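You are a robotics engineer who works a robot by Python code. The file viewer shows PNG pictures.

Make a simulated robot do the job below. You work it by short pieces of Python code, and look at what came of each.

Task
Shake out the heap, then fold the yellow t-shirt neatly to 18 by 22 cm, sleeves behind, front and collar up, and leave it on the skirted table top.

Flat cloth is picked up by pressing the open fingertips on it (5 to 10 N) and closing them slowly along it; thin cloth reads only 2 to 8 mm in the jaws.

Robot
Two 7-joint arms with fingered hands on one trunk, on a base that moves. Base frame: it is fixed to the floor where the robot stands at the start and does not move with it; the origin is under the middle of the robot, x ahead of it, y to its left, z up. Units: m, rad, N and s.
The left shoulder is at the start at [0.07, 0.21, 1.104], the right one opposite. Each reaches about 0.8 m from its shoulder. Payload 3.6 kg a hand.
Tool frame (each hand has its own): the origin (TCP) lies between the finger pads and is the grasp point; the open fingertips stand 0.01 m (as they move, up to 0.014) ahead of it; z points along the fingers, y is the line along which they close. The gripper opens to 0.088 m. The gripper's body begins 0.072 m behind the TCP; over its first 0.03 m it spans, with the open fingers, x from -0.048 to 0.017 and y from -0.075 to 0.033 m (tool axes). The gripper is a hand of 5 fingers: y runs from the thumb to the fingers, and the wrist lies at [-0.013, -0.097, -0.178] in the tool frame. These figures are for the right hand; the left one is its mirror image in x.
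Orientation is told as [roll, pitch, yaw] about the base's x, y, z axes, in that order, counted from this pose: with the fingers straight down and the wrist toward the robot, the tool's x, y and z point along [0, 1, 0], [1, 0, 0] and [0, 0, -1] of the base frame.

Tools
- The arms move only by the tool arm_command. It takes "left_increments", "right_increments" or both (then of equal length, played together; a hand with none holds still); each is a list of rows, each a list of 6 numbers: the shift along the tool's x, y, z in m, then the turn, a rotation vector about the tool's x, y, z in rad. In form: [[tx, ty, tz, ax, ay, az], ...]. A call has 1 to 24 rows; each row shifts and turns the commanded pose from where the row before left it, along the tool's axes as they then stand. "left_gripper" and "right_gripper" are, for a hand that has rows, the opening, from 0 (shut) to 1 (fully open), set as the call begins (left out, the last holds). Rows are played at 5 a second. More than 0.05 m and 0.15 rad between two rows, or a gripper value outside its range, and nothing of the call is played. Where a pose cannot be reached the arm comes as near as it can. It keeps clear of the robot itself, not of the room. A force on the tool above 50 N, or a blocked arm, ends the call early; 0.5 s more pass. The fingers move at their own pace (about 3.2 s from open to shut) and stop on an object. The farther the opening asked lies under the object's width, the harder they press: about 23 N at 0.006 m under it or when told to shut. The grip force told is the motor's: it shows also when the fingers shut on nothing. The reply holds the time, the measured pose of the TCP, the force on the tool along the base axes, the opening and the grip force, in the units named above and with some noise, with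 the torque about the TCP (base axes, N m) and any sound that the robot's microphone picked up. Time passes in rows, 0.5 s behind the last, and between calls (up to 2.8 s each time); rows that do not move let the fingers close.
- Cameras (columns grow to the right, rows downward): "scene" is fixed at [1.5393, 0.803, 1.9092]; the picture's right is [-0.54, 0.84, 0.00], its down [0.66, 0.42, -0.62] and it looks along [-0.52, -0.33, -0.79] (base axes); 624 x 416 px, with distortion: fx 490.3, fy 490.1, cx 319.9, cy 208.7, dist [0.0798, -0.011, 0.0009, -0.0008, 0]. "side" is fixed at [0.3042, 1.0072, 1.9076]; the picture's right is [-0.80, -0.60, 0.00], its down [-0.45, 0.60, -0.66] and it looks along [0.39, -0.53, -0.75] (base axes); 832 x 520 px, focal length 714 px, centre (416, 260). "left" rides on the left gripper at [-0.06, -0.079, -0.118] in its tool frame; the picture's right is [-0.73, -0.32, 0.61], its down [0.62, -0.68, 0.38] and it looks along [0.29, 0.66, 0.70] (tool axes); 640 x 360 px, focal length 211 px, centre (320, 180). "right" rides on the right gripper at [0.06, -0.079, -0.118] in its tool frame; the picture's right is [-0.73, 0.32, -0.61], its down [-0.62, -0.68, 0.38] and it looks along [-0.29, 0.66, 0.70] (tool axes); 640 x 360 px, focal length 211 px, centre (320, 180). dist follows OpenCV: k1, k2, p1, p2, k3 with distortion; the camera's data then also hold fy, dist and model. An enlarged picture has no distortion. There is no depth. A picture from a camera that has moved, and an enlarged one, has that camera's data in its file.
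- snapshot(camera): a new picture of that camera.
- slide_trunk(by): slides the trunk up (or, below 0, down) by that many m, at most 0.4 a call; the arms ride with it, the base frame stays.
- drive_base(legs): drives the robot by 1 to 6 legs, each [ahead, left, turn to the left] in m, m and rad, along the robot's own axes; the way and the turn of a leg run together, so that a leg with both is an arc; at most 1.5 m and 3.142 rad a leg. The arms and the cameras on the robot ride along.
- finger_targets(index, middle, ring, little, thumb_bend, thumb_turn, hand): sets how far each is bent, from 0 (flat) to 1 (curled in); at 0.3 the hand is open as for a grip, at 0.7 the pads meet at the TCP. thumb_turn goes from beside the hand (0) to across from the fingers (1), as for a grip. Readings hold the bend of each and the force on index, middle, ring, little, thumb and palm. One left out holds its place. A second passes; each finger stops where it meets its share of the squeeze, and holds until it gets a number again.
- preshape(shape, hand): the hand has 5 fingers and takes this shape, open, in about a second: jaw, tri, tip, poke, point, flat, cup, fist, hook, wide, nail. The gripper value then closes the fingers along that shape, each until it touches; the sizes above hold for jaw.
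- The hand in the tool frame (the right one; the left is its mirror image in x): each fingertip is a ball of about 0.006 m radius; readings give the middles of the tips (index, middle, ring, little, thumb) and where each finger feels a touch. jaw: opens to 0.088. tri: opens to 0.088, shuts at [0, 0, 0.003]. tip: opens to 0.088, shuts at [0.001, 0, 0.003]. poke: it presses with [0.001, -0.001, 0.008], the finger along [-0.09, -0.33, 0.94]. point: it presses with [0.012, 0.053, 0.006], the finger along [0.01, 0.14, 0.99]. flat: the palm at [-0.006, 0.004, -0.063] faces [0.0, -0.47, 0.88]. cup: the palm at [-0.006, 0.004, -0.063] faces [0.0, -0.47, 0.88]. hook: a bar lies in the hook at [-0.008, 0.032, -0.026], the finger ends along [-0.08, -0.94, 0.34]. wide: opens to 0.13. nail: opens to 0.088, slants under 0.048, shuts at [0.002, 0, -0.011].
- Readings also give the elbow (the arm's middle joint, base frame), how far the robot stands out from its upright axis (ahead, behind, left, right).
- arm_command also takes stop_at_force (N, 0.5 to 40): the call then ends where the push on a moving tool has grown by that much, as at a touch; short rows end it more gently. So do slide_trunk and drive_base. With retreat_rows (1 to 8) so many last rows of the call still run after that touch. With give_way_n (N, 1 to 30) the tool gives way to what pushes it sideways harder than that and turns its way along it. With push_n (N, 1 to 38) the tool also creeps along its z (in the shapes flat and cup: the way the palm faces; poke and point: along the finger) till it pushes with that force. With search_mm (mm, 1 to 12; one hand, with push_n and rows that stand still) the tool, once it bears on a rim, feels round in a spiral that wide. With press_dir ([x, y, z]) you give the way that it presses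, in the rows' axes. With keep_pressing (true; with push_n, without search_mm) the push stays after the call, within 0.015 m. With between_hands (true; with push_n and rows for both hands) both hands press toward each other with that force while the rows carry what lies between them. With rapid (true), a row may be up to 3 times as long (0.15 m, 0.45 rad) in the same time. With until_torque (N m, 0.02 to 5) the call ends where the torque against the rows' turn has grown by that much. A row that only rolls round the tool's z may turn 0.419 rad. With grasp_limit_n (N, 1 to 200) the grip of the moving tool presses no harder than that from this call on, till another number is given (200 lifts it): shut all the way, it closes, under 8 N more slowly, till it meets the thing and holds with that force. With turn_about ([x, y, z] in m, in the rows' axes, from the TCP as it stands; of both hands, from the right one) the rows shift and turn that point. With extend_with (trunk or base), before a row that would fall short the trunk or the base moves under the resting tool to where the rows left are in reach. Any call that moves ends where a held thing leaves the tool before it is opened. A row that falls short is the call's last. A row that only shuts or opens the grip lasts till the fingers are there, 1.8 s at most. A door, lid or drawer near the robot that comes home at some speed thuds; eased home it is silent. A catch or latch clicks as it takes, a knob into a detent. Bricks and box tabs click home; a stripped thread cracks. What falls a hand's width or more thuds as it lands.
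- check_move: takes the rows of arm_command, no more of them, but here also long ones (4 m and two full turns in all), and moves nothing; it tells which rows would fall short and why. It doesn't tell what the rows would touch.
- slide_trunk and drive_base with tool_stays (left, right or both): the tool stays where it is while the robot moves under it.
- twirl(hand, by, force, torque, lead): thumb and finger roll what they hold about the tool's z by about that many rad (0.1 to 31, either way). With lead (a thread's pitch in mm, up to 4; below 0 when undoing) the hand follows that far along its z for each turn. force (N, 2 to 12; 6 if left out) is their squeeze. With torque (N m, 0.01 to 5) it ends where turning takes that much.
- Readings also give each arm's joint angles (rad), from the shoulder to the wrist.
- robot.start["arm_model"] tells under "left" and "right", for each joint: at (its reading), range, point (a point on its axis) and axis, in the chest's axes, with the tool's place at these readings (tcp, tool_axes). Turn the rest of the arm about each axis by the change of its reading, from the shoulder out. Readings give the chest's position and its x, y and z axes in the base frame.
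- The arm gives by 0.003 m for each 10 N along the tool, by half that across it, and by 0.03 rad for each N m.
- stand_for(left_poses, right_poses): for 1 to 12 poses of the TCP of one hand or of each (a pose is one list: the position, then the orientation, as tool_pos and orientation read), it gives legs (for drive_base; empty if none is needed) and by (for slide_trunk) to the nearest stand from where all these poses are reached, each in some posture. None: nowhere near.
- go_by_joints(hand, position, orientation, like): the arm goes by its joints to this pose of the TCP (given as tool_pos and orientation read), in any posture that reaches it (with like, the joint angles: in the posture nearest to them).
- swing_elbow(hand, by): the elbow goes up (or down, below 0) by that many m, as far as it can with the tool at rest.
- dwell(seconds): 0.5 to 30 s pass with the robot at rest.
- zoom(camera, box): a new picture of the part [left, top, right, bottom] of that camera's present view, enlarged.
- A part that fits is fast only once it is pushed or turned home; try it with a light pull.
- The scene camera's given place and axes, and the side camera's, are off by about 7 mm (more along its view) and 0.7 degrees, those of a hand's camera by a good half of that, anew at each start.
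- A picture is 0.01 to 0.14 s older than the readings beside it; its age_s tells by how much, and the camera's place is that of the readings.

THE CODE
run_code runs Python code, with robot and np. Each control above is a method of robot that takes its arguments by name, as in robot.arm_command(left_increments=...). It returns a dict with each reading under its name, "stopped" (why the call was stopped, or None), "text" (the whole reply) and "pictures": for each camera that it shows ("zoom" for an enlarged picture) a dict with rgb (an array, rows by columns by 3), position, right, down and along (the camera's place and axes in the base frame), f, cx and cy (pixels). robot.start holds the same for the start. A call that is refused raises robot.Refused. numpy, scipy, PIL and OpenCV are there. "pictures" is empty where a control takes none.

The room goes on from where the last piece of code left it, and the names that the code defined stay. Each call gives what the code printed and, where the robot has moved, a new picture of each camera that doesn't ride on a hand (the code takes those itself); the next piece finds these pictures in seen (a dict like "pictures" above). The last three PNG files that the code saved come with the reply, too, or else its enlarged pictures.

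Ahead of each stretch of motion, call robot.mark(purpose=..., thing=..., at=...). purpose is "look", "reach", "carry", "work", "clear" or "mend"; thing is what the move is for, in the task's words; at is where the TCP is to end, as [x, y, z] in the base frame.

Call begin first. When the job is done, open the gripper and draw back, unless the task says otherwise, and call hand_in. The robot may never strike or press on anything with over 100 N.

Request:
begin()

```text
The code runs in /workdir/runs/start0.
t: 0.0
left_tool_pos: [0.4445, 0.3543, 1.011]
left_orientation: [0.003, 0.004, -0.002]
left_force: [0.0, 0.0, 0.0]
left_moment: [0.0, 0.0, 0.0]
left_width: 0.0877
left_grip_force: 0.0
left_shape: jaw
left_bend: [0.3, 0.3, 0.3, 0.3, 0.3, 0.97]
left_finger forces: [0.0, 0.1, 0.0, 0.0, 0.0, 0.1]
left_fingertips: [[-0.0051, 0.0494, 0.0026], [0.0086, 0.0492, 0.0028], [0.023, 0.0499, 0.0001], [0.0357, 0.0476, -0.016], [0.0, -0.0502, 0.0014]]
left_joint angles: [2.468, 1.538, -2.173, 2.183, 1.368, -1.281, 0.668]
left_elbow: [0.104, 0.516, 1.12]
right_tool_pos: [0.5574, -0.1002, 1.0156]
right_orientation: [-0.002, 0.002, 0.004]
right_force: [0.0, 0.0, 0.0]
right_moment: [0.0, 0.0, 0.0]
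right_width: 0.0877
right_grip_force: 0.2
right_shape: jaw
right_bend: [0.3, 0.3, 0.3, 0.3, 0.3, 0.97]
right_finger forces: [0.0, 0.0, 0.0, 0.0, 0.0, 0.0]
right_fingertips: [[0.0053, 0.0488, 0.0012], [-0.0087, 0.0498, 0.0032], [-0.0231, 0.0504, 0.0], [-0.0354, 0.0477, -0.016], [0.0004, -0.0498, 0.0014]]
right_joint angles: [2.087, 0.607, -1.932, 1.834, -1.801, 1.182, -1.854]
right_elbow: [0.308, -0.363, 1.227]
trunk travel left (down, up): [-0.64, 0.3]
robot x, y, heading: [0.0007, 0.0003, 0.005]
stands out: [0.62, 0.27, 0.58, 0.43]
chest position: [0.0026, 0.001, 1.1036]
chest axes: [[1.0, 0.0, -0.0024], [0.0, 1.0, -0.0009], [0.0024, 0.0009, 1.0]]
at 0 s; pictures: scene, side
```

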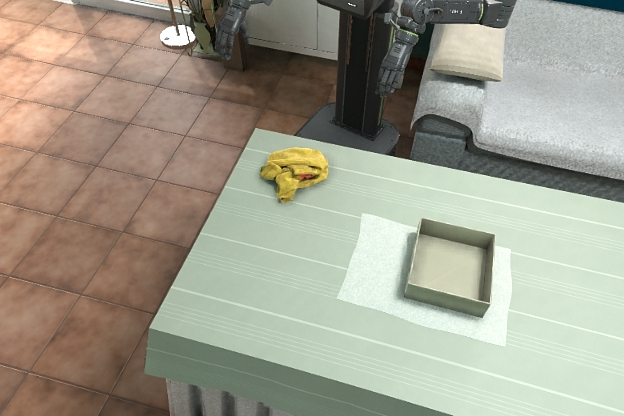

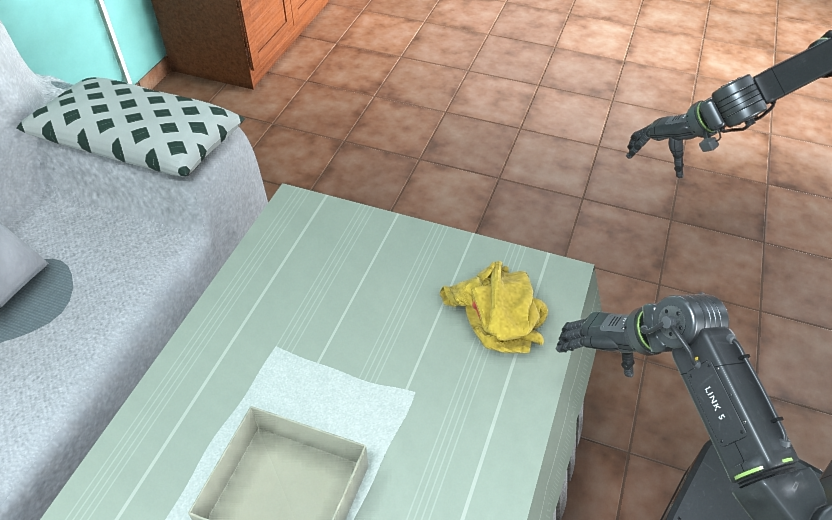

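```python
import numpy as np, cv2, json
from PIL import Image
print(robot.start.keys())
for k,v in robot.start['pictures'].items():
    print(k,{a:b for a,b in v.items() if a!='rgb'})
print(robot.start['arm_model'])
z1=robot.zoom(camera='scene',box=[240,125,360,215])
z2=robot.zoom(camera='side',box=[420,245,580,365])
print(z1['text'])
print({a:b for a,b in z1['pictures']['zoom'].items() if a!='rgb'}, z1['pictures']['zoom']['rgb'].shape)
```

```text
dict_keys(['stopped', 'text', 't', 'left_tool_pos', 'left_orientation', 'left_force', 'left_moment', 'left_width', 'left_grip_force', 'left_shape', 'left_bend', 'left_finger forces', 'left_fingertips', 'left_joint angles', 'left_elbow', 'right_tool_pos', 'right_orientation', 'right_force', 'right_moment', 'right_width', 'right_grip_force', 'right_shape', 'right_bend', 'right_finger forces', 'right_fingertips', 'right_joint angles', 'right_elbow', 'trunk travel left (down, up)', 'robot x, y, heading', 'stands out', 'chest position', 'chest axes', 'pictures', 'arm_model'])
scene {'position': array([1.5393, 0.803 , 1.9092]), 'right': array([-0.5388,  0.8424,  0.    ]), 'down': array([ 0.6626,  0.4238, -0.6176]), 'along': array([-0.5203, -0.3327, -0.7865]), 'f': 490.3, 'cx': 319.9, 'cy': 208.7, 'fy': 490.1, 'dist': array([ 0.0798, -0.011 ,  0.0009, -0.0008,  0.    ]), 'model': 'radial', 'age_s': 0.118}
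right {'position': array([ 0.4788, -0.0406,  1.1343]), 'right': array([ 0.3265, -0.7239,  0.6076]), 'down': array([-0.6793, -0.6268, -0.3817]), 'along': array([ 0.6572, -0.2882, -0.6965]), 'f': 210.7, 'cx': 320.0, 'cy': 180.0, 'age_s': 0.134}
left {'position': array([0.3651, 0.2944, 1.1289]), 'right': array([-0.3261, -0.7235, -0.6085]), 'down': array([-0.6808,  0.6263, -0.3799]), 'along': array([ 0.6559,  0.2904, -0.6968]), 'f': 210.7, 'cx': 320.0, 'cy': 180.0, 'age_s': 0.121}
side {'position': array([0.3042, 1.0072, 1.9076]), 'right': array([-0.8027, -0.5964,  0.    ]), 'down': array([-0.4474,  0.6021, -0.6613]), 'along': array([ 0.3944, -0.5308, -0.7501]), 'f': 714.3, 'cx': 416.0, 'cy': 260.0, 'age_s': 0.108}
{'left': {'at': [2.46755, 1.53729, -2.17311, 2.18306, 1.36886, -1.28142, 0.66898], 'range': [[-1.15192, 2.96706], [-0.40143, 2.56563], [-2.56563, 2.56563], [0.03491, 2.51327], [-2.86234, 2.86234], [-1.41372, 1.41372], [-3.00197, 3.00197]], 'point': [[0.0674, 0.1413, 0.0004], [0.0674, 0.2093, 0.0005], [0.0693, 0.3012, 0.003], [0.1016, 0.515, 0.0174], [0.1899, 0.4827, 0.0437], [0.3424, 0.3644, 0.0879], [0.3756, 0.3646, 0.0441]], 'axis': [[0.0, -1.0, -0.0009], [-0.7828, -0.0006, 0.6223], [-0.0209, -0.9994, -0.0272], [0.2926, 0.0199, -0.956], [-0.7703, 0.5972, -0.2233], [-0.4964, -0.7815, -0.3779], [-0.6035, -0.0023, 0.7974]], 'slides': [False, False, False, False, False, False, False], 'tcp': [0.4397, 0.3524, -0.0898], 'tool_axes': [[0.0024, 1.0, 0.0047], [1.0, -0.0024, 0.0021], [0.0021, 0.0047, -1.0]]}, 'right': {'at': [2.08724, 0.60772, -1.93243, 1.83452, -1.80135, 1.18106, -1.85337], 'range': [[-1.15192, 2.96706], [-0.40143, 2.56563], [-2.56563, 2.56563], [0.03491, 2.51327], [-2.86234, 2.86234], [-1.41372, 1.41372], [-3.00197, 3.00197]], 'point': [[0.0674, -0.1434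, 0.0002], [0.0674, -0.2113, 0.0001], [0.133, -0.2639, 0.0375], [0.3047, -0.3642, 0.1236], [0.3697, -0.2915, 0.1211], [0.4551, -0.1152, 0.0921], [0.4884, -0.115, 0.0483]], 'axis': [[0.0, -1.0, -0.0009], [0.4959, 0.0008, -0.8684], [0.7129, -0.5713, 0.4066], [-0.2884, 0.2897, 0.9126], [0.4312, 0.8903, -0.1463], [-0.7664, 0.2759, -0.5801], [0.6042, 0.0032, -0.7968]], 'slides': [False, False, False, False, False, False, False], 'tcp': [0.5525, -0.102, -0.0854], 'tool_axes': [[-0.0043, 1.0, 0.0008], [1.0, 0.0043, 0.003], [0.003, 0.0008, -1.0]]}}
4.61 times; it has an f, cx and cy of its own
{'position': array([1.5393, 0.803 , 1.9092]), 'right': array([-0.5388,  0.8424,  0.    ]), 'down': array([ 0.6626,  0.4238, -0.6176]), 'along': array([-0.5203, -0.3327, -0.7865]), 'f': 2259.0, 'cx': 403.2, 'cy': 384.7, 'age_s': 0.118} (414, 624, 3)
at 0 s; pictures: 002_zoom.png, 003_zoom.png
```

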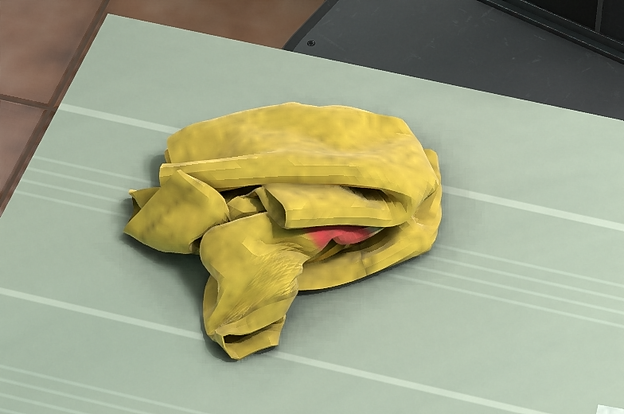

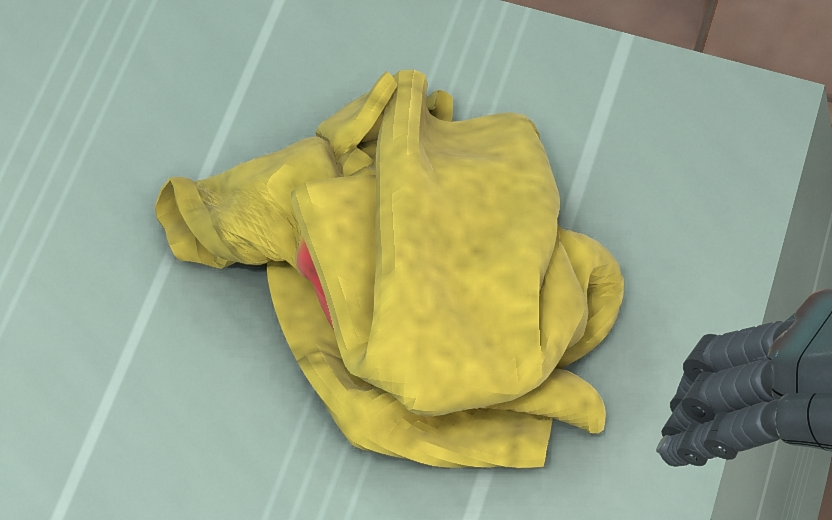

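```python
def ray(c,u,v):
    if 'dist' in c and c.get('dist') is not None:
        K=np.array([[c['f'],0,c['cx']],[0,c.get('fy',c['f']),c['cy']],[0,0,1.]])
        p=cv2.undistortPoints(np.array([[[u,v]]],float),K,np.array(c['dist'],float))[0,0]
    else:
        p=np.array([(u-c['cx'])/c['f'],(v-c['cy'])/c['f']])
    d=np.array(c['along'])+p[0]*np.array(c['right'])+p[1]*np.array(c['down'])
    return np.array(c['position']),d/np.linalg.norm(d)
def tri(*obs):
    A=np.zeros((3,3));b=np.zeros(3);rs=[]
    for c,u,v in obs:
        o,d=ray(c,u,v);M=np.eye(3)-np.outer(d,d);A+=M;b+=M@o;rs.append((o,M))
    p=np.linalg.solve(A,b)
    return p.round(4),[round(float(np.linalg.norm(M@(p-o))),4) for o,M in rs]
def onz(c,u,v,z):
    o,d=ray(c,u,v);return (o+d*(z-o[2])/d[2]).round(4)
def proj(c,P):
    P=np.atleast_2d(np.array(P,float))-np.array(c['position'])
    x=P@np.array(c['right']);y=P@np.array(c['down']);z=P@np.array(c['along'])
    x=x/z;y=y/z
    if c.get('dist') is not None:
        k1,k2,p1,p2,k3=c['dist'];r2=x*x+y*y;s=1+k1*r2+k2*r2*r2+k3*r2**3
        x,y=x*s+2*p1*x*y+p2*(r2+2*x*x),y*s+p1*(r2+2*y*y)+2*p2*x*y
    return np.stack([c['cx']+c['f']*x,c['cy']+c.get('fy',c['f'])*y],-1)
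S=robot.start['pictures']['scene'];D=robot.start['pictures']['side']
print('corner near right',tri((S,255,128),(D,594,264)))
print('corner far right',tri((S,149,329),(D,282,184)))
print('mat',tri((S,362,213),(D,415,392)),tri((S,337,298),(D,275,347)))
print('box',tri((S,421,218),(D,367,447)),tri((S,406,284),(D,250,407)))
Z1=z1['pictures']['zoom'];Z2=z2['pictures']['zoom']
print('corner',tri((Z1,108,14),(Z2,825,85)))
print('sleeve',tri((Z1,232,358),(Z2,157,210)))
for k in ['left','right']:
    Image.fromarray(robot.start['pictures'][k]['rgb']).resize((1280,720),Image.LANCZOS).save(k+'.png')
```

```text
corner near right (array([ 0.6006, -0.0519,  0.7463]), [0.0132, 0.0132])
corner far right (array([1.3232, 0.1669, 0.7424]), [0.0102, 0.0102])
mat (array([0.7206, 0.4377, 0.7466]), [0.0111, 0.0111]) (array([1.0009, 0.5211, 0.7471]), [0.0107, 0.0107])
box (array([0.6964, 0.605 , 0.8172]), [0.0093, 0.0093]) (array([0.9058, 0.665 , 0.8165]), [0.0115, 0.0115])
corner (array([ 0.5992, -0.0507,  0.7461]), [0.0129, 0.0129])
sleeve (array([0.8189, 0.218 , 0.7491]), [0.0115, 0.0115])
at 0 s; pictures: left.png, right.png
```

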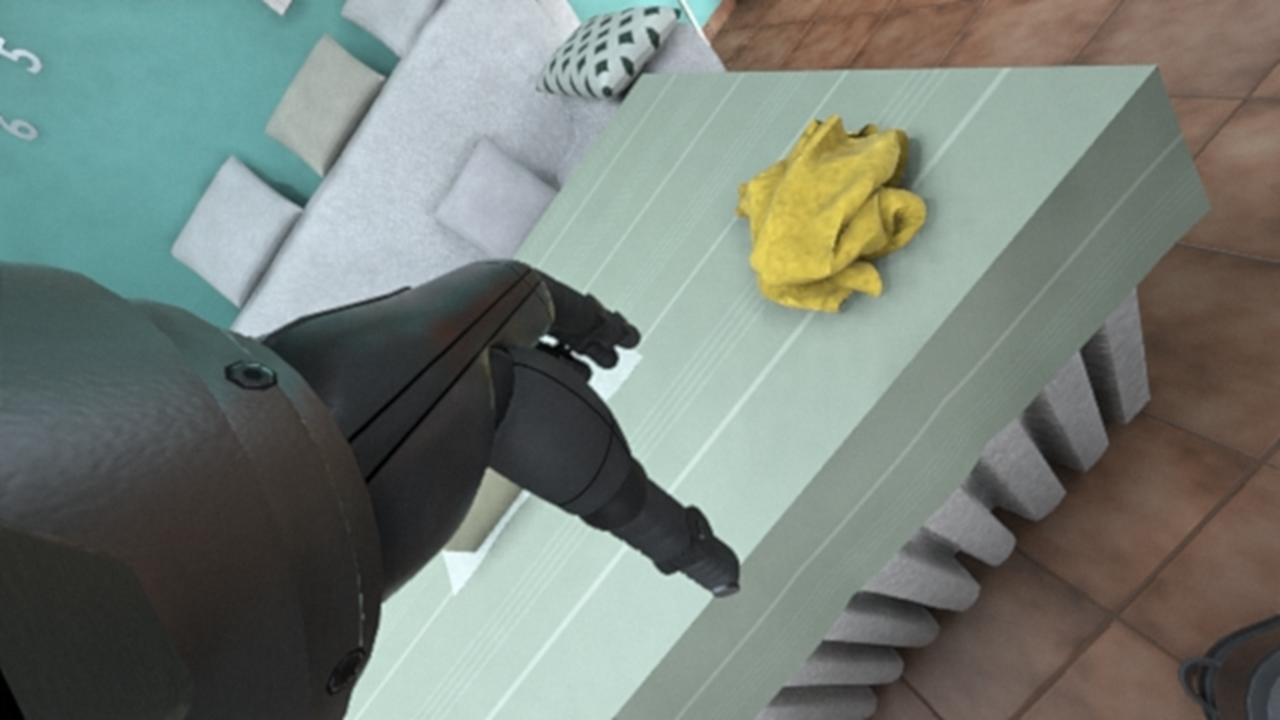

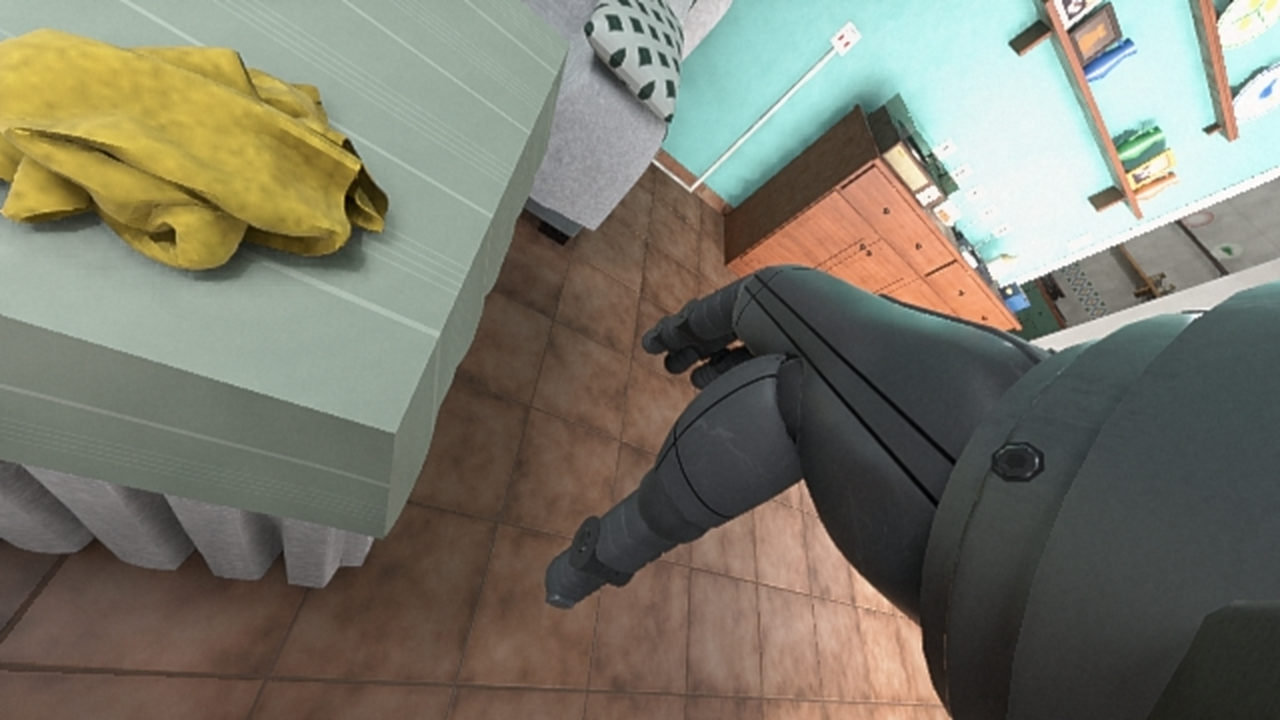

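```python
def zm(cam,box,name=None,scale=1):
    r=robot.zoom(camera=cam,box=[int(b) for b in box]);c=r['pictures']['zoom']
    if name:
        im=Image.fromarray(c['rgb'])
        if scale!=1: im=im.resize((int(im.width*scale),int(im.height*scale)),Image.LANCZOS)
        im.save(name)
    return c
ZL=zm('left',[345,50,485,165],'a.png',2)
ZR=zm('right',[0,10,220,145],'b.png',2)
ZS=zm('scene',[252,143,336,207],'c.png',2)
```

```text
at 0 s; pictures: a.png, b.png, c.png
```

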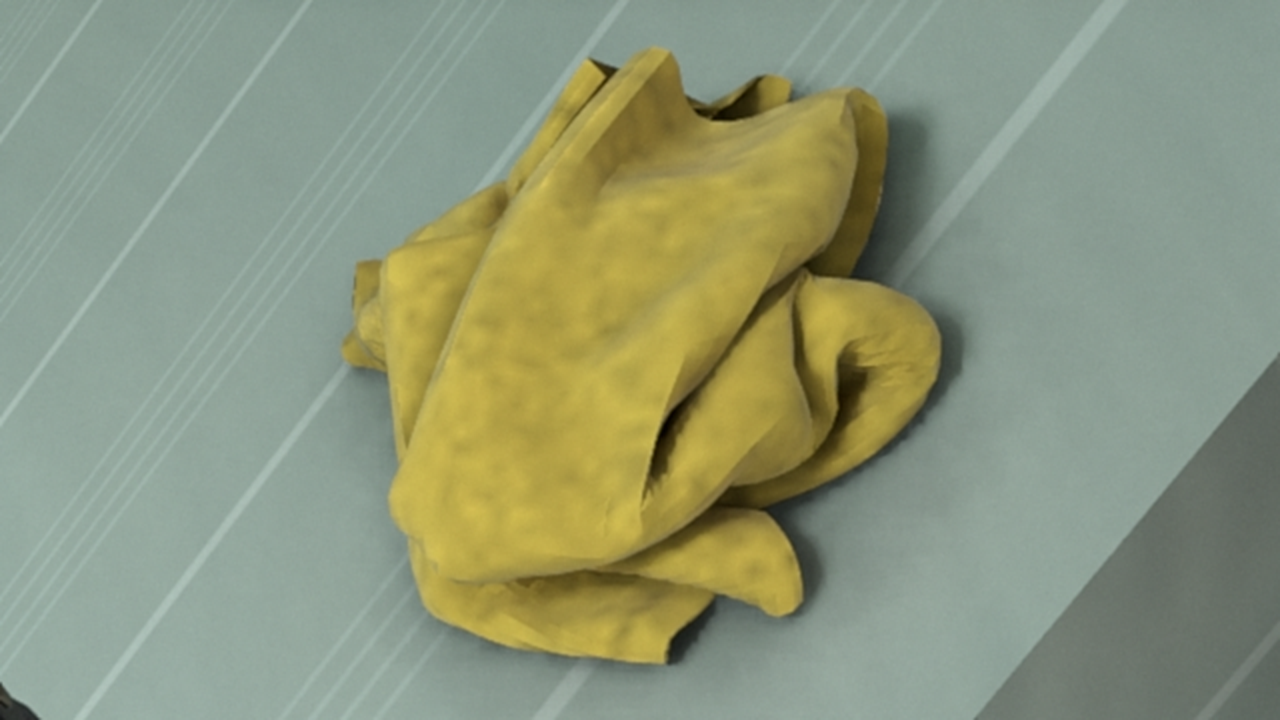

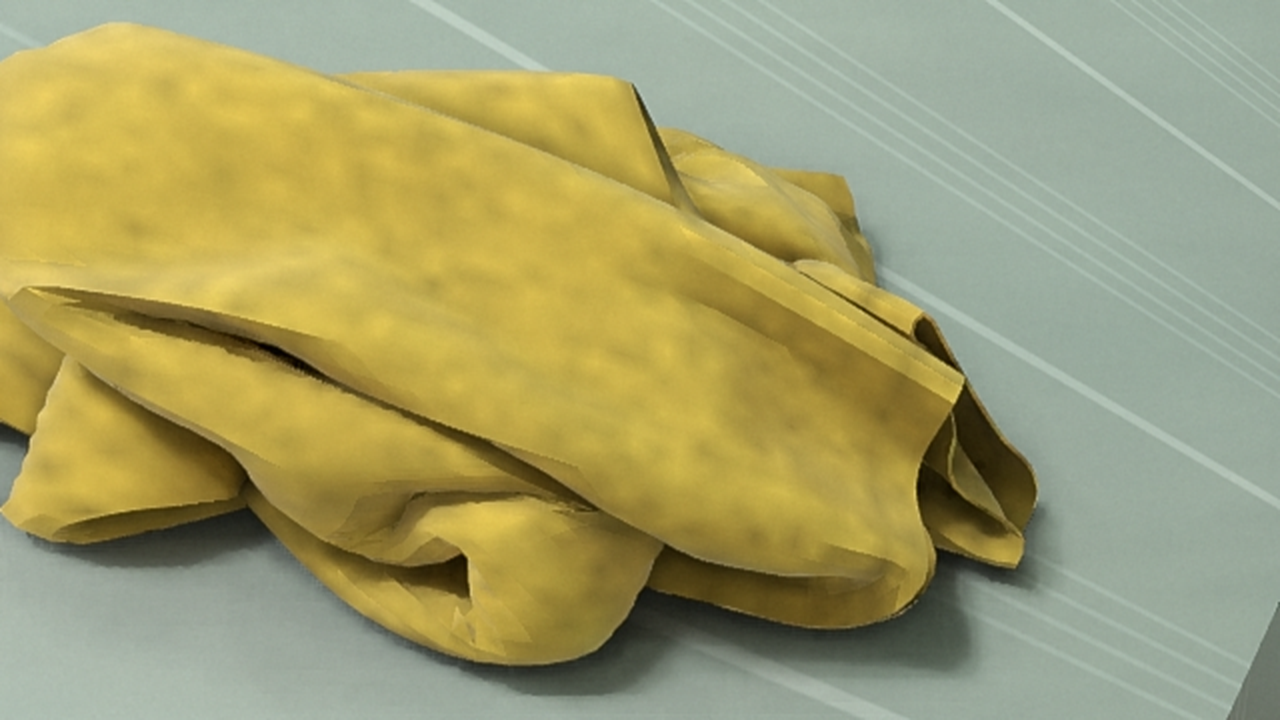

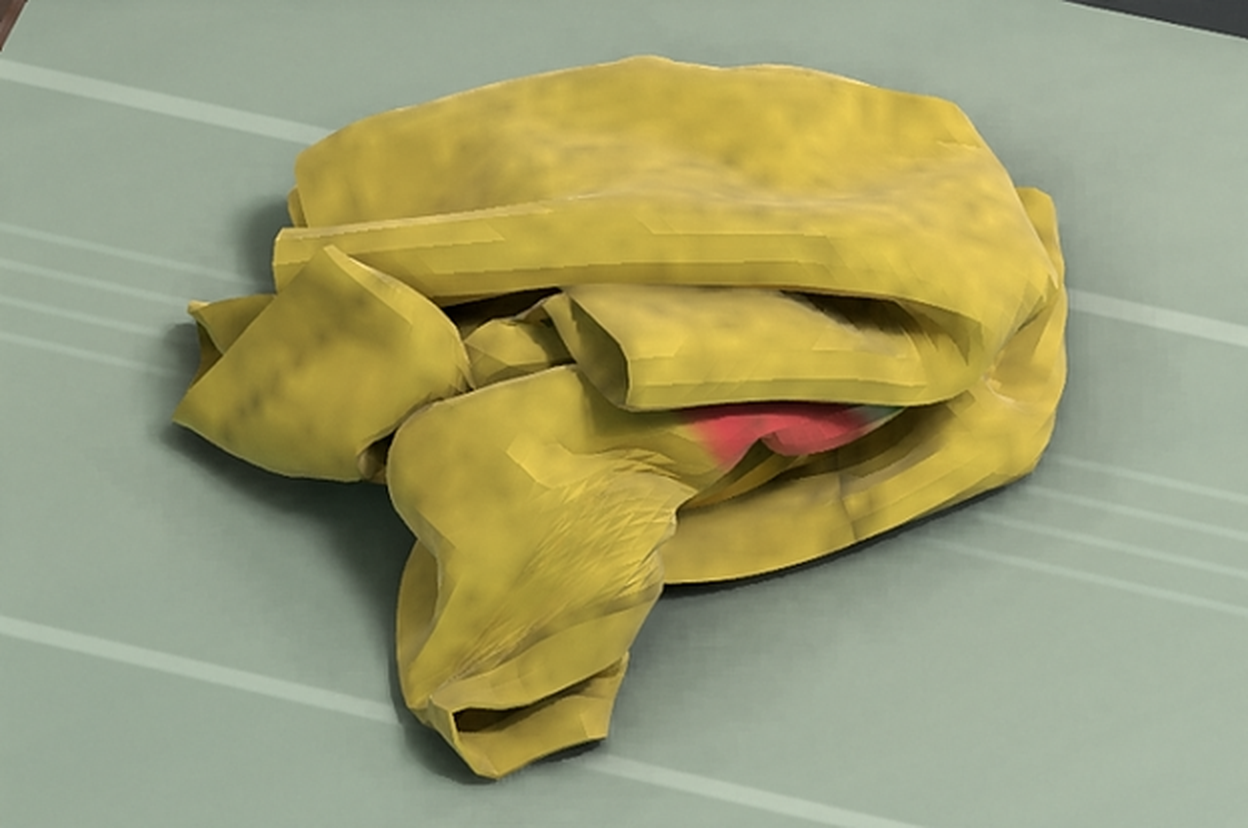

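```python
from scipy.spatial.transform import Rotation as Rot
from PIL import ImageDraw
R0=np.array([[0,1,0],[1,0,0],[0,0,-1.]]).T
def Rof(o): return Rot.from_euler('xyz',o).as_matrix()@R0
def oof(R): return Rot.from_matrix(R@R0.T).as_euler('xyz')
def tips(r,h):
    return np.array(r[h+'_tool_pos'])+np.array(r[h+'_fingertips'])@Rof(r[h+'_orientation']).T
st=robot.start
def mark_im(c,P,col=(255,0,0),im=None):
    if im is None: im=Image.fromarray(c['rgb'])
    d=ImageDraw.Draw(im)
    for u,v in proj(c,P):
        d.line([u-4,v,u+4,v],fill=col);d.line([u,v-4,u,v+4],fill=col)
    return im
def zat(cam,P,half,base=None):
    c={'scene':S,'side':D}[cam] if base is None else base
    u,v=proj(c,P).mean(0);H,W=c['rgb'].shape[:2]
    hw=half;hh=half*H/W
    u=min(max(u,hw),W-hw);v=min(max(v,hh),H-hh)
    return zm(cam,[u-hw,v-hh,u+hw,v+hh])
C={}
for cam,half in [('scene',52),('side',70)]:
    ims=[]
    for h in ['left','right']:
        c=zat(cam,tips(st,h),half);C[cam,h]=c
        ims.append(np.array(mark_im(c,tips(st,h))))
        print(cam,h,c['rgb'].shape,proj(c,tips(st,h)).round(0).tolist())
    Image.fromarray(np.vstack(ims) if ims[0].shape[1]==ims[1].shape[1] else np.hstack(ims)).save(cam+'_h.png')
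```

```text
scene left (414, 624, 3) [[262.0, 226.0], [287.0, 236.0], [314.0, 243.0], [344.0, 222.0], [366.0, 119.0]]
scene right (414, 624, 3) [[320.0, 244.0], [298.0, 239.0], [274.0, 225.0], [254.0, 188.0], [430.0, 145.0]]
side left (520, 832, 3) [[376.0, 189.0], [351.0, 224.0], [323.0, 254.0], [316.0, 255.0], [721.0, 393.0]]
side right (520, 832, 3) [[337.0, 275.0], [351.0, 256.0], [370.0, 224.0], [406.0, 169.0], [632.0, 387.0]]
at 0 s; pictures: scene_h.png, side_h.png
```

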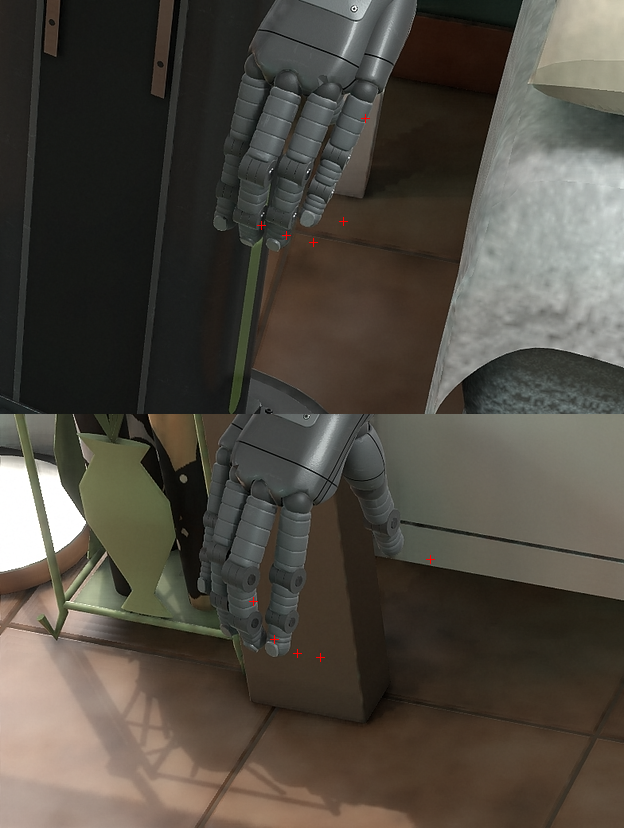

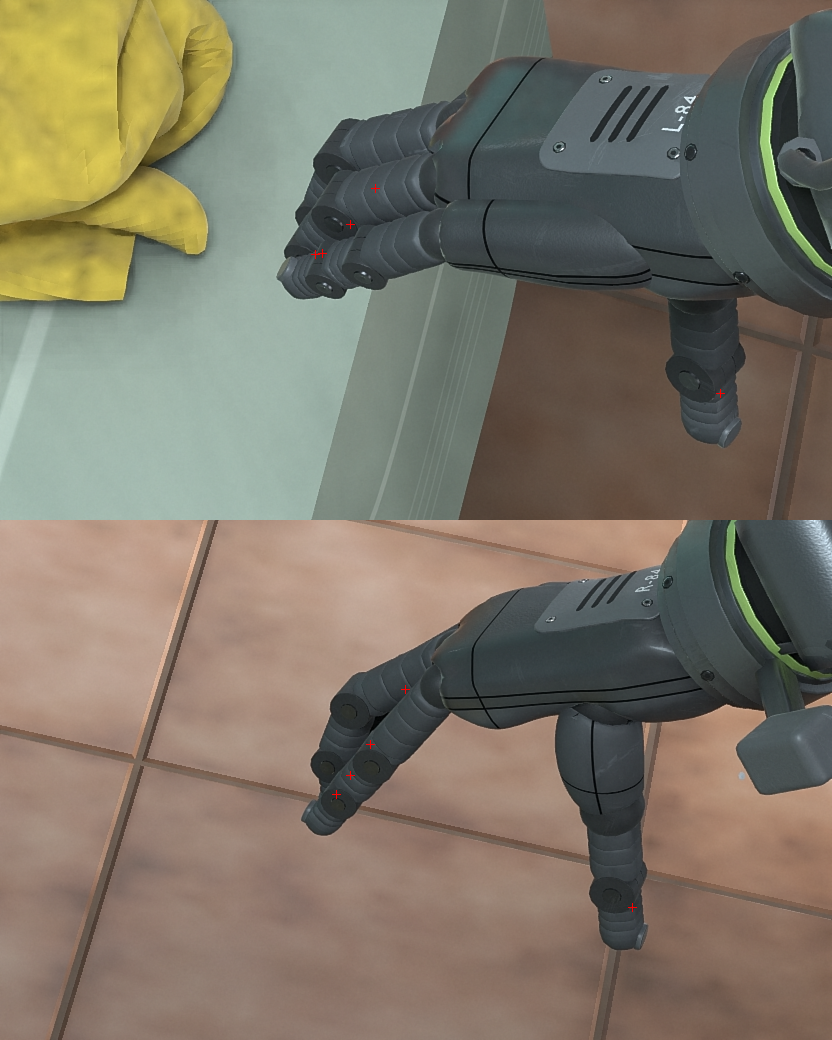

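```python
feat={'nr':((255,128),(594,264)),'fr':((149,329),(282,184)),'m1':((362,213),(415,392)),'m2':((337,298),(275,347)),'b1':((421,218),(367,447)),'b2':((406,284),(250,407))}
F={}
rows=[[],[]]
for k,(a,b) in feat.items():
    for i,(cam,uv,base,half) in enumerate([('scene',a,S,52),('side',b,D,70)]):
        H,W=base['rgb'].shape[:2];hh=half*H/W
        u=min(max(uv[0],half),W-half);v=min(max(uv[1],hh),H-hh)
        c=zm(cam,[u-half,v-hh,u+half,v+hh])
        o,d=ray(base,*uv);pu,pv=proj(c,o+d)[0]
        x0,y0=int(pu-100),int(pv-100)
        cc=dict(c);cc['cx']=c['cx']-x0;cc['cy']=c['cy']-y0
        cc['rgb']=np.array(Image.fromarray(c['rgb']).crop((x0,y0,x0+200,y0+200)))
        F[k,cam]=cc;rows[i].append(cc['rgb'])
Image.fromarray(np.vstack([np.hstack(r) for r in rows])).save('feat.png')
```

```text
at 0 s; pictures: feat.png
```

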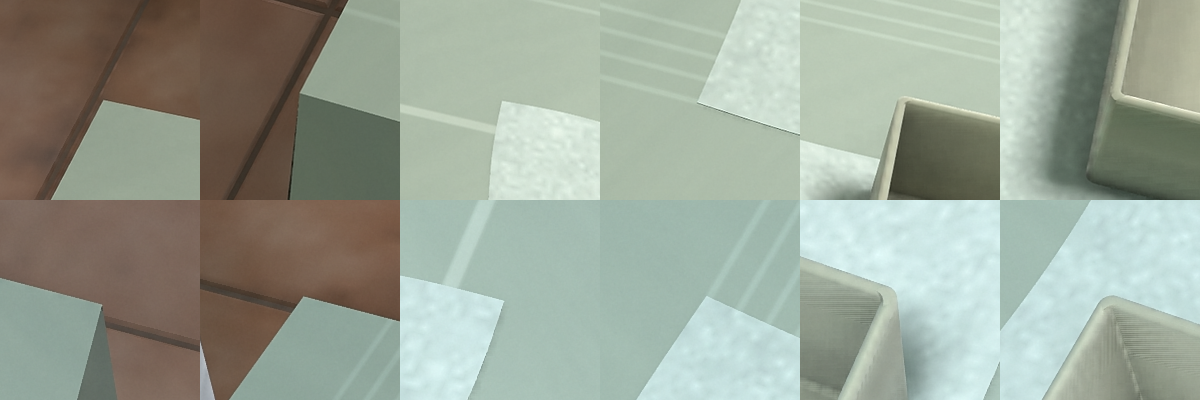

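```python
from scipy.optimize import least_squares
L0=st['pictures']['left'];Rr0=st['pictures']['right']
tl=tips(st,'left');tr=tips(st,'right')
known=[('scene',C['scene','left'],tl[0],(223,221),4),('scene',C['scene','left'],tl[1],(249,237),4),('scene',C['scene','left'],tl[2],(275,242),4),('scene',C['scene','left'],tl[3],(310,218),4),
('scene',C['scene','right'],tr[0],(277,232),3),('scene',C['scene','right'],tr[4],(392,134),3),
('side',C['side','left'],tl[4],(712,425),5),('side',C['side','left'],tl[3],(296,281),5),('side',C['side','right'],tr[0],(322,297),4),('side',C['side','right'],tr[4],(620,410),4),
('left',L0,tl[4],(358.5,289),2.5),('left',L0,tl[0],(314,169),2.5),('right',Rr0,tr[4],(283,293),2.5),('right',Rr0,tr[0],(327.5,170),2.5)]
fo={'nr':[(104,100),(102,105)],'fr':[(101,92),(103,97)],'m1':[(102,101),(104,100)],'m2':[(97,102),(107,96)],'b1':[(102,99),(88,93)],'b2':[(115,96),(109,99)]}
obs=[]
for k,(a,b) in fo.items():
    s=1.5 if k[0]!='b' else 3
    obs+= [('scene',F[k,'scene'],k,a,s),('side',F[k,'side'],k,b,s)]
obs+=[('left',L0,'nr',(578,32.5),.8),('left',L0,'fr',(321,36.5),.8),('left',L0,'m1',(320.5,176),.8),('right',Rr0,'nr',(196.5,216),.8),('right',Rr0,'fr',(284,20),1.2)]
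obs+=[('scene',Z1,'h1',(163,164),3),('right',ZR,'h1',(964/2,377/2),4),('left',ZL,'h1',(652/2,47/2),5)]
obs+=[('side',Z2,'h2',(545,466),2),('left',ZL,'h2',(667/2,663/2),2)]
obs+=[('side',Z2,'h3',(295,186),4),('left',ZL,'h3',(385/2,258/2),4),('right',ZR,'h3',(632/2,84/2),4),('scene',ZS,'h3',(625/2,348/2),4)]
cams=['scene','side','left','right']
CORR={c:np.zeros(6) for c in cams}
def fix(c,name,x=None):
    x=CORR[name] if x is None else x
    M=np.array([c['right'],c['down'],c['along']],float).T
    o=dict(c);o['position']=np.array(c['position'])+M@x[:3]
    M2=M@Rot.from_rotvec(x[3:]).as_matrix()
    o['right'],o['down'],o['along']=M2.T
    return o
def solve(extra=None):
    global CORR,PT
    names=sorted({o[2] for o in obs})
    P0=[tri(*[(o[1],*o[3]) for o in obs if o[2]==n])[0] for n in names]
    def res(x):
        cx={c:x[6*i:6*i+6] for i,c in enumerate(cams)};P=dict(zip(names,x[24:].reshape(-1,3)))
        r=[]
        for n,c,p,uv,s in known: r+=list((proj(fix(c,n,cx[n]),p)[0]-uv)/s)
        for n,c,k,uv,s in obs: r+=list((proj(fix(c,n,cx[n]),P[k])[0]-uv)/s)
        for c in cams:
            f=1 if c in('scene','side') else .55
            r+=list(cx[c]/(f*np.array([.006,.006,.012,.01,.01,.01])))
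        r+=[(P['nr'][2]-P['fr'][2])/.0005,(P['m1'][2]-P['nr'][2]-.001)/.001,(P['m2'][2]-P['nr'][2]-.001)/.001,(P['b1'][2]-P['b2'][2])/.001]
        if extra: r+=extra(P)
        return np.array(r)
    s=least_squares(res,np.r_[np.zeros(24),np.ravel(P0)],x_scale=.01)
    CORR={c:s.x[6*i:6*i+6] for i,c in enumerate(cams)};PT=dict(zip(names,s.x[24:].reshape(-1,3)))
    print('rms',np.sqrt(np.mean(s.fun**2)),'max',np.abs(s.fun).max())
    for c in cams: print(c,CORR[c].round(4))
    for n in names: print(n,PT[n].round(4))
solve()
e=PT['fr']-PT['nr'];print(np.linalg.norm(e),np.degrees(np.arctan2(e[1],e[0])))
```

```text
rms 0.6335677033132578 max 2.3580718956626967
scene [ 0.0012 -0.0053  0.0097 -0.004   0.0131 -0.0038]
side [ 0.002  -0.0069  0.0001  0.0002  0.0014 -0.0008]
left [-0.0028  0.0003 -0.004  -0.0028 -0.0004 -0.003 ]
right [ 0.001  -0.0006 -0.0018 -0.0019  0.001   0.0045]
b1 [0.6959 0.6136 0.8356]
b2 [0.8968 0.6731 0.8353]
fr [1.3076 0.1812 0.7615]
h1 [0.7398 0.127  0.82  ]
h2 [0.5907 0.248  0.7644]
h3 [0.7393 0.2253 0.8313]
m1 [0.7161 0.4478 0.7622]
m2 [0.9941 0.5275 0.7619]
nr [ 0.5958 -0.031   0.7614]
0.7427577199870701 16.594334939790205
at 0 s; pictures: none, as the robot has not moved
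```

```python
TH=np.radians(16.6);TO=np.array([.5958,-.031,0]);TZ=.7614
EW=np.array([np.cos(TH),np.sin(TH),0]);EU=np.array([-np.sin(TH),np.cos(TH),0]);EZ=np.array([0,0,1.])
def T(w,u,h=0): return TO+w*EW+u*EU+(TZ+h)*EZ
def iT(p): p=np.array(p);return np.stack([(p-TO)@EW,(p-TO)@EU,p[...,2]-TZ],-1).round(4)
def Z(cam,box): return fix(zm(cam,box),cam)
def snap(cam):
    r=robot.snapshot(camera=cam);return fix(r['pictures'][cam],cam)
def enh(rgb,scale=2):
    lab=cv2.cvtColor(rgb,cv2.COLOR_RGB2LAB);lab[...,0]=cv2.createCLAHE(2.5,(4,4)).apply(lab[...,0])
    o=cv2.cvtColor(lab,cv2.COLOR_LAB2RGB)
    return Image.fromarray(o).resize((int(o.shape[1]*scale),int(o.shape[0]*scale)),Image.LANCZOS)
ZD=Z('side',[428,258,572,358]);enh(ZD['rgb'],1.8).save('a.png');print(ZD['rgb'].shape)
ZR2=Z('right',[0,40,125,140]);enh(ZR2['rgb']).save('b.png')
enh(ZS['rgb']).save('c.png')
for k in PT: print(k,iT(PT[k]))
print(iT([0,0,0]))
```

```text
(520, 832, 3)
b1 [0.2801 0.5892 0.0742]
b2 [0.4896 0.5887 0.0739]
fr [ 7.428e-01 -0.000e+00  1.000e-04]
h1 [0.1832 0.1102 0.0586]
h2 [0.0748 0.2688 0.003 ]
h3 [0.2107 0.2046 0.0699]
m1 [0.2521 0.4245 0.0008]
m2 [5.412e-01 4.214e-01 5.000e-04]
nr [-0.  0. -0.]
[-0.5621  0.1999 -0.7614]
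at 0 s; pictures: a.png, b.png, c.png
```

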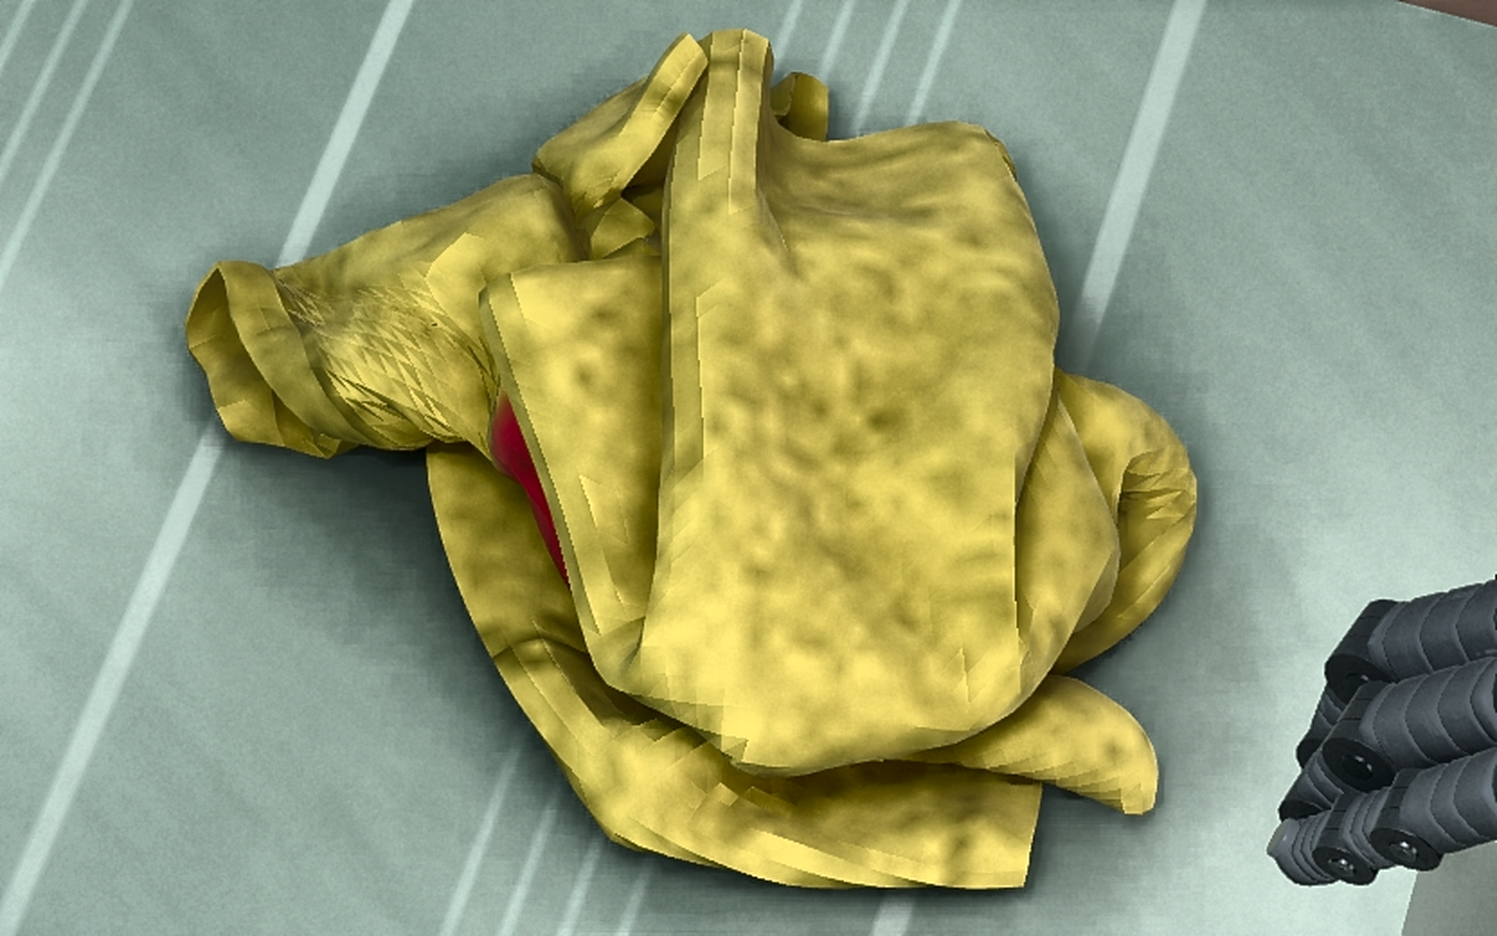

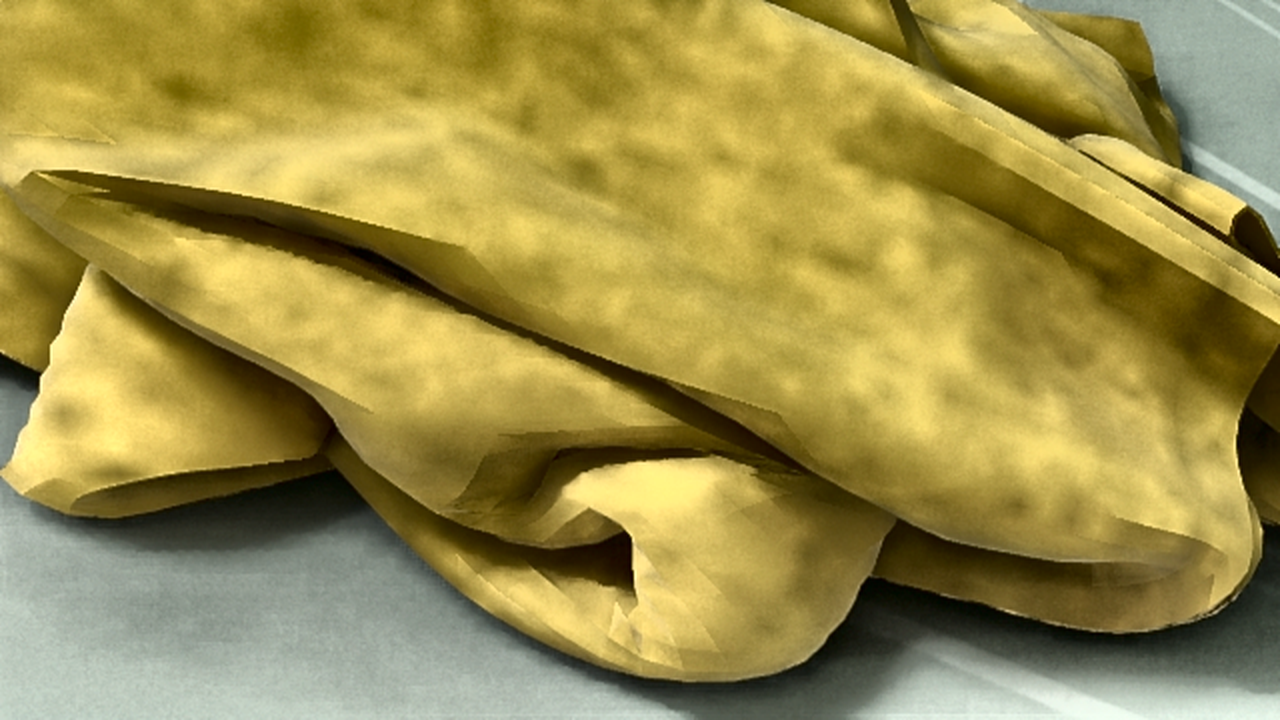

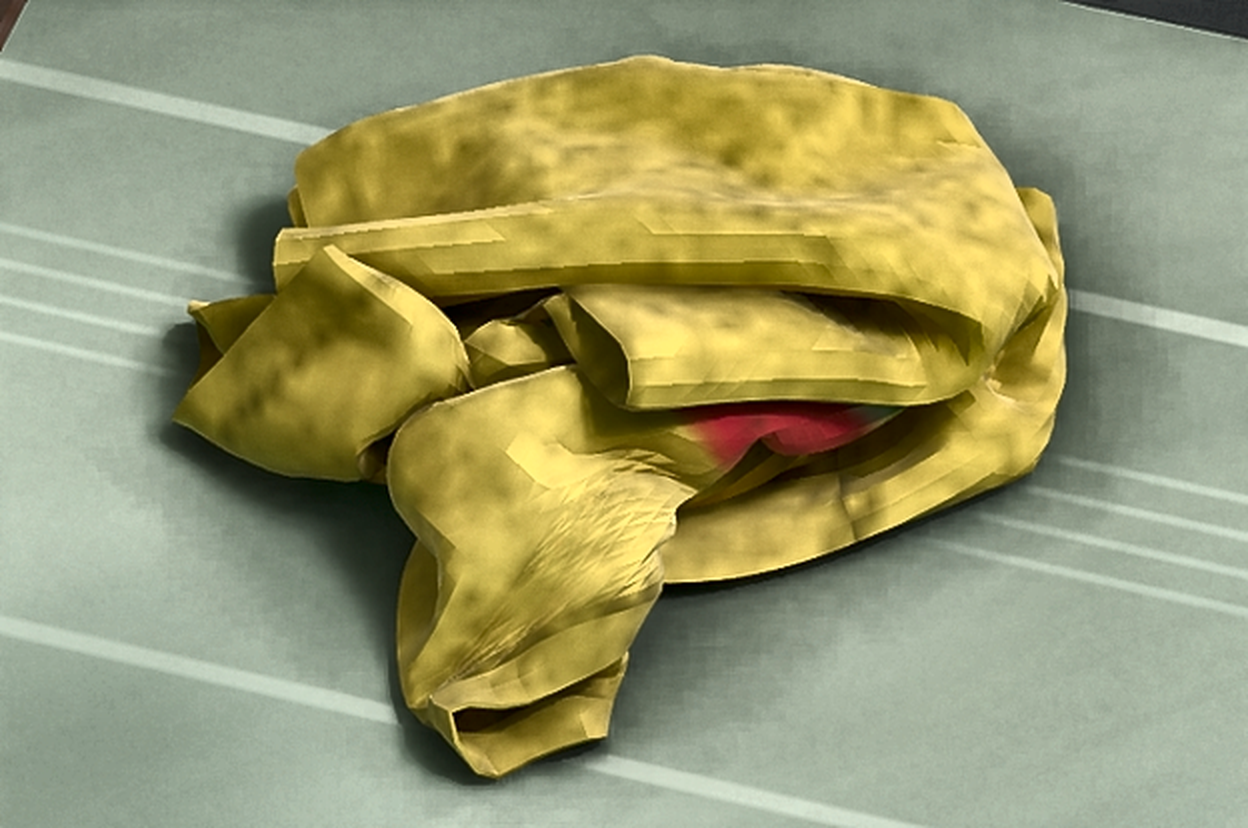

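```python
ZSf=fix(ZS,'scene');ZRf=fix(ZR,'right');ZLf=fix(ZL,'left');Sf=fix(S,'scene');Df=fix(D,'side')
def tt(n,*o):
    p,e=tri(*o);print(n,iT(p),e);return p
tt('cuff top',(ZSf,330/2,248/2),(ZRf,922/2,315/2),(ZLf,592/2,60/2),(ZD,690/1.8,37/1.8))
tt('cuff far',(ZSf,175/2,420/2),(ZRf,1036/2,490/2))
tt('cuff near',(ZSf,190/2,303/2),(ZRf,1020/2,563/2),(ZLf,785/2,78/2),(ZD,815/1.8,78/1.8))
tt('h2',(ZD,1025/1.8,885/1.8),(ZLf,667/2,663/2))
tt('h2b',(ZD,1040/1.8,790/1.8),(ZLf,682/2,625/2))
tt('h4',(ZD,1148/1.8,812/1.8),(ZLf,785/2,615/2),(ZRf,5/2,510/2))
tt('h4top',(ZD,1085/1.8,682/1.8),(ZLf,762/2,513/2))
tt('bend',(ZD,615/1.8,840/1.8),(ZLf,430/2,608/2),(ZSf,1035/2,468/2))
tt('collar',(ZD,187/1.8,335/1.8),(ZSf,495/2,778/2))
for uv in [(297,133),(385,154),(399,135)]:
    print([onz(Sf,*uv,z) for z in (.2,.25,.3)])
zb=zm('scene',[280,80,420,170],'a.png',1.5)
zb2=zm('side',[560,380,832,520],'b.png',1)
```

```text
cuff top [0.192  0.1251 0.0661] [0.0014, 0.0006, 0.0007, 0.0013]
cuff far [0.2034 0.0868 0.0068] [0.0003, 0.0003]
cuff near [0.1705 0.0785 0.0101] [0.001, 0.0018, 0.0003, 0.0021]
h2 [0.0753 0.2686 0.0022] [0.0002, 0.0002]
h2b [0.0754 0.2573 0.0144] [0.0039, 0.0039]
h4 [0.0559 0.2428 0.0036] [0.0002, 0.0007, 0.0008]
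h4top [0.0756 0.2212 0.0123] [0.0004, 0.0004]
bend [0.1572 0.2871 0.0031] [0.0005, 0.001, 0.0009]
collar [0.2834 0.1933 0.0044] [0.001, 0.001]
[array([ 0.0529, -0.2453,  0.2   ]), array([ 0.0963, -0.2147,  0.25  ]), array([ 0.1396, -0.1841,  0.3   ])]
[array([-0.0576,  0.1921,  0.2   ]), array([-0.011 ,  0.2099,  0.25  ]), array([0.0355, 0.2277, 0.3   ])]
[array([-0.2122,  0.1893,  0.2   ]), array([-0.1611,  0.2072,  0.25  ]), array([-0.11  ,  0.2251,  0.3   ])]
at 0 s; pictures: a.png, b.png
```

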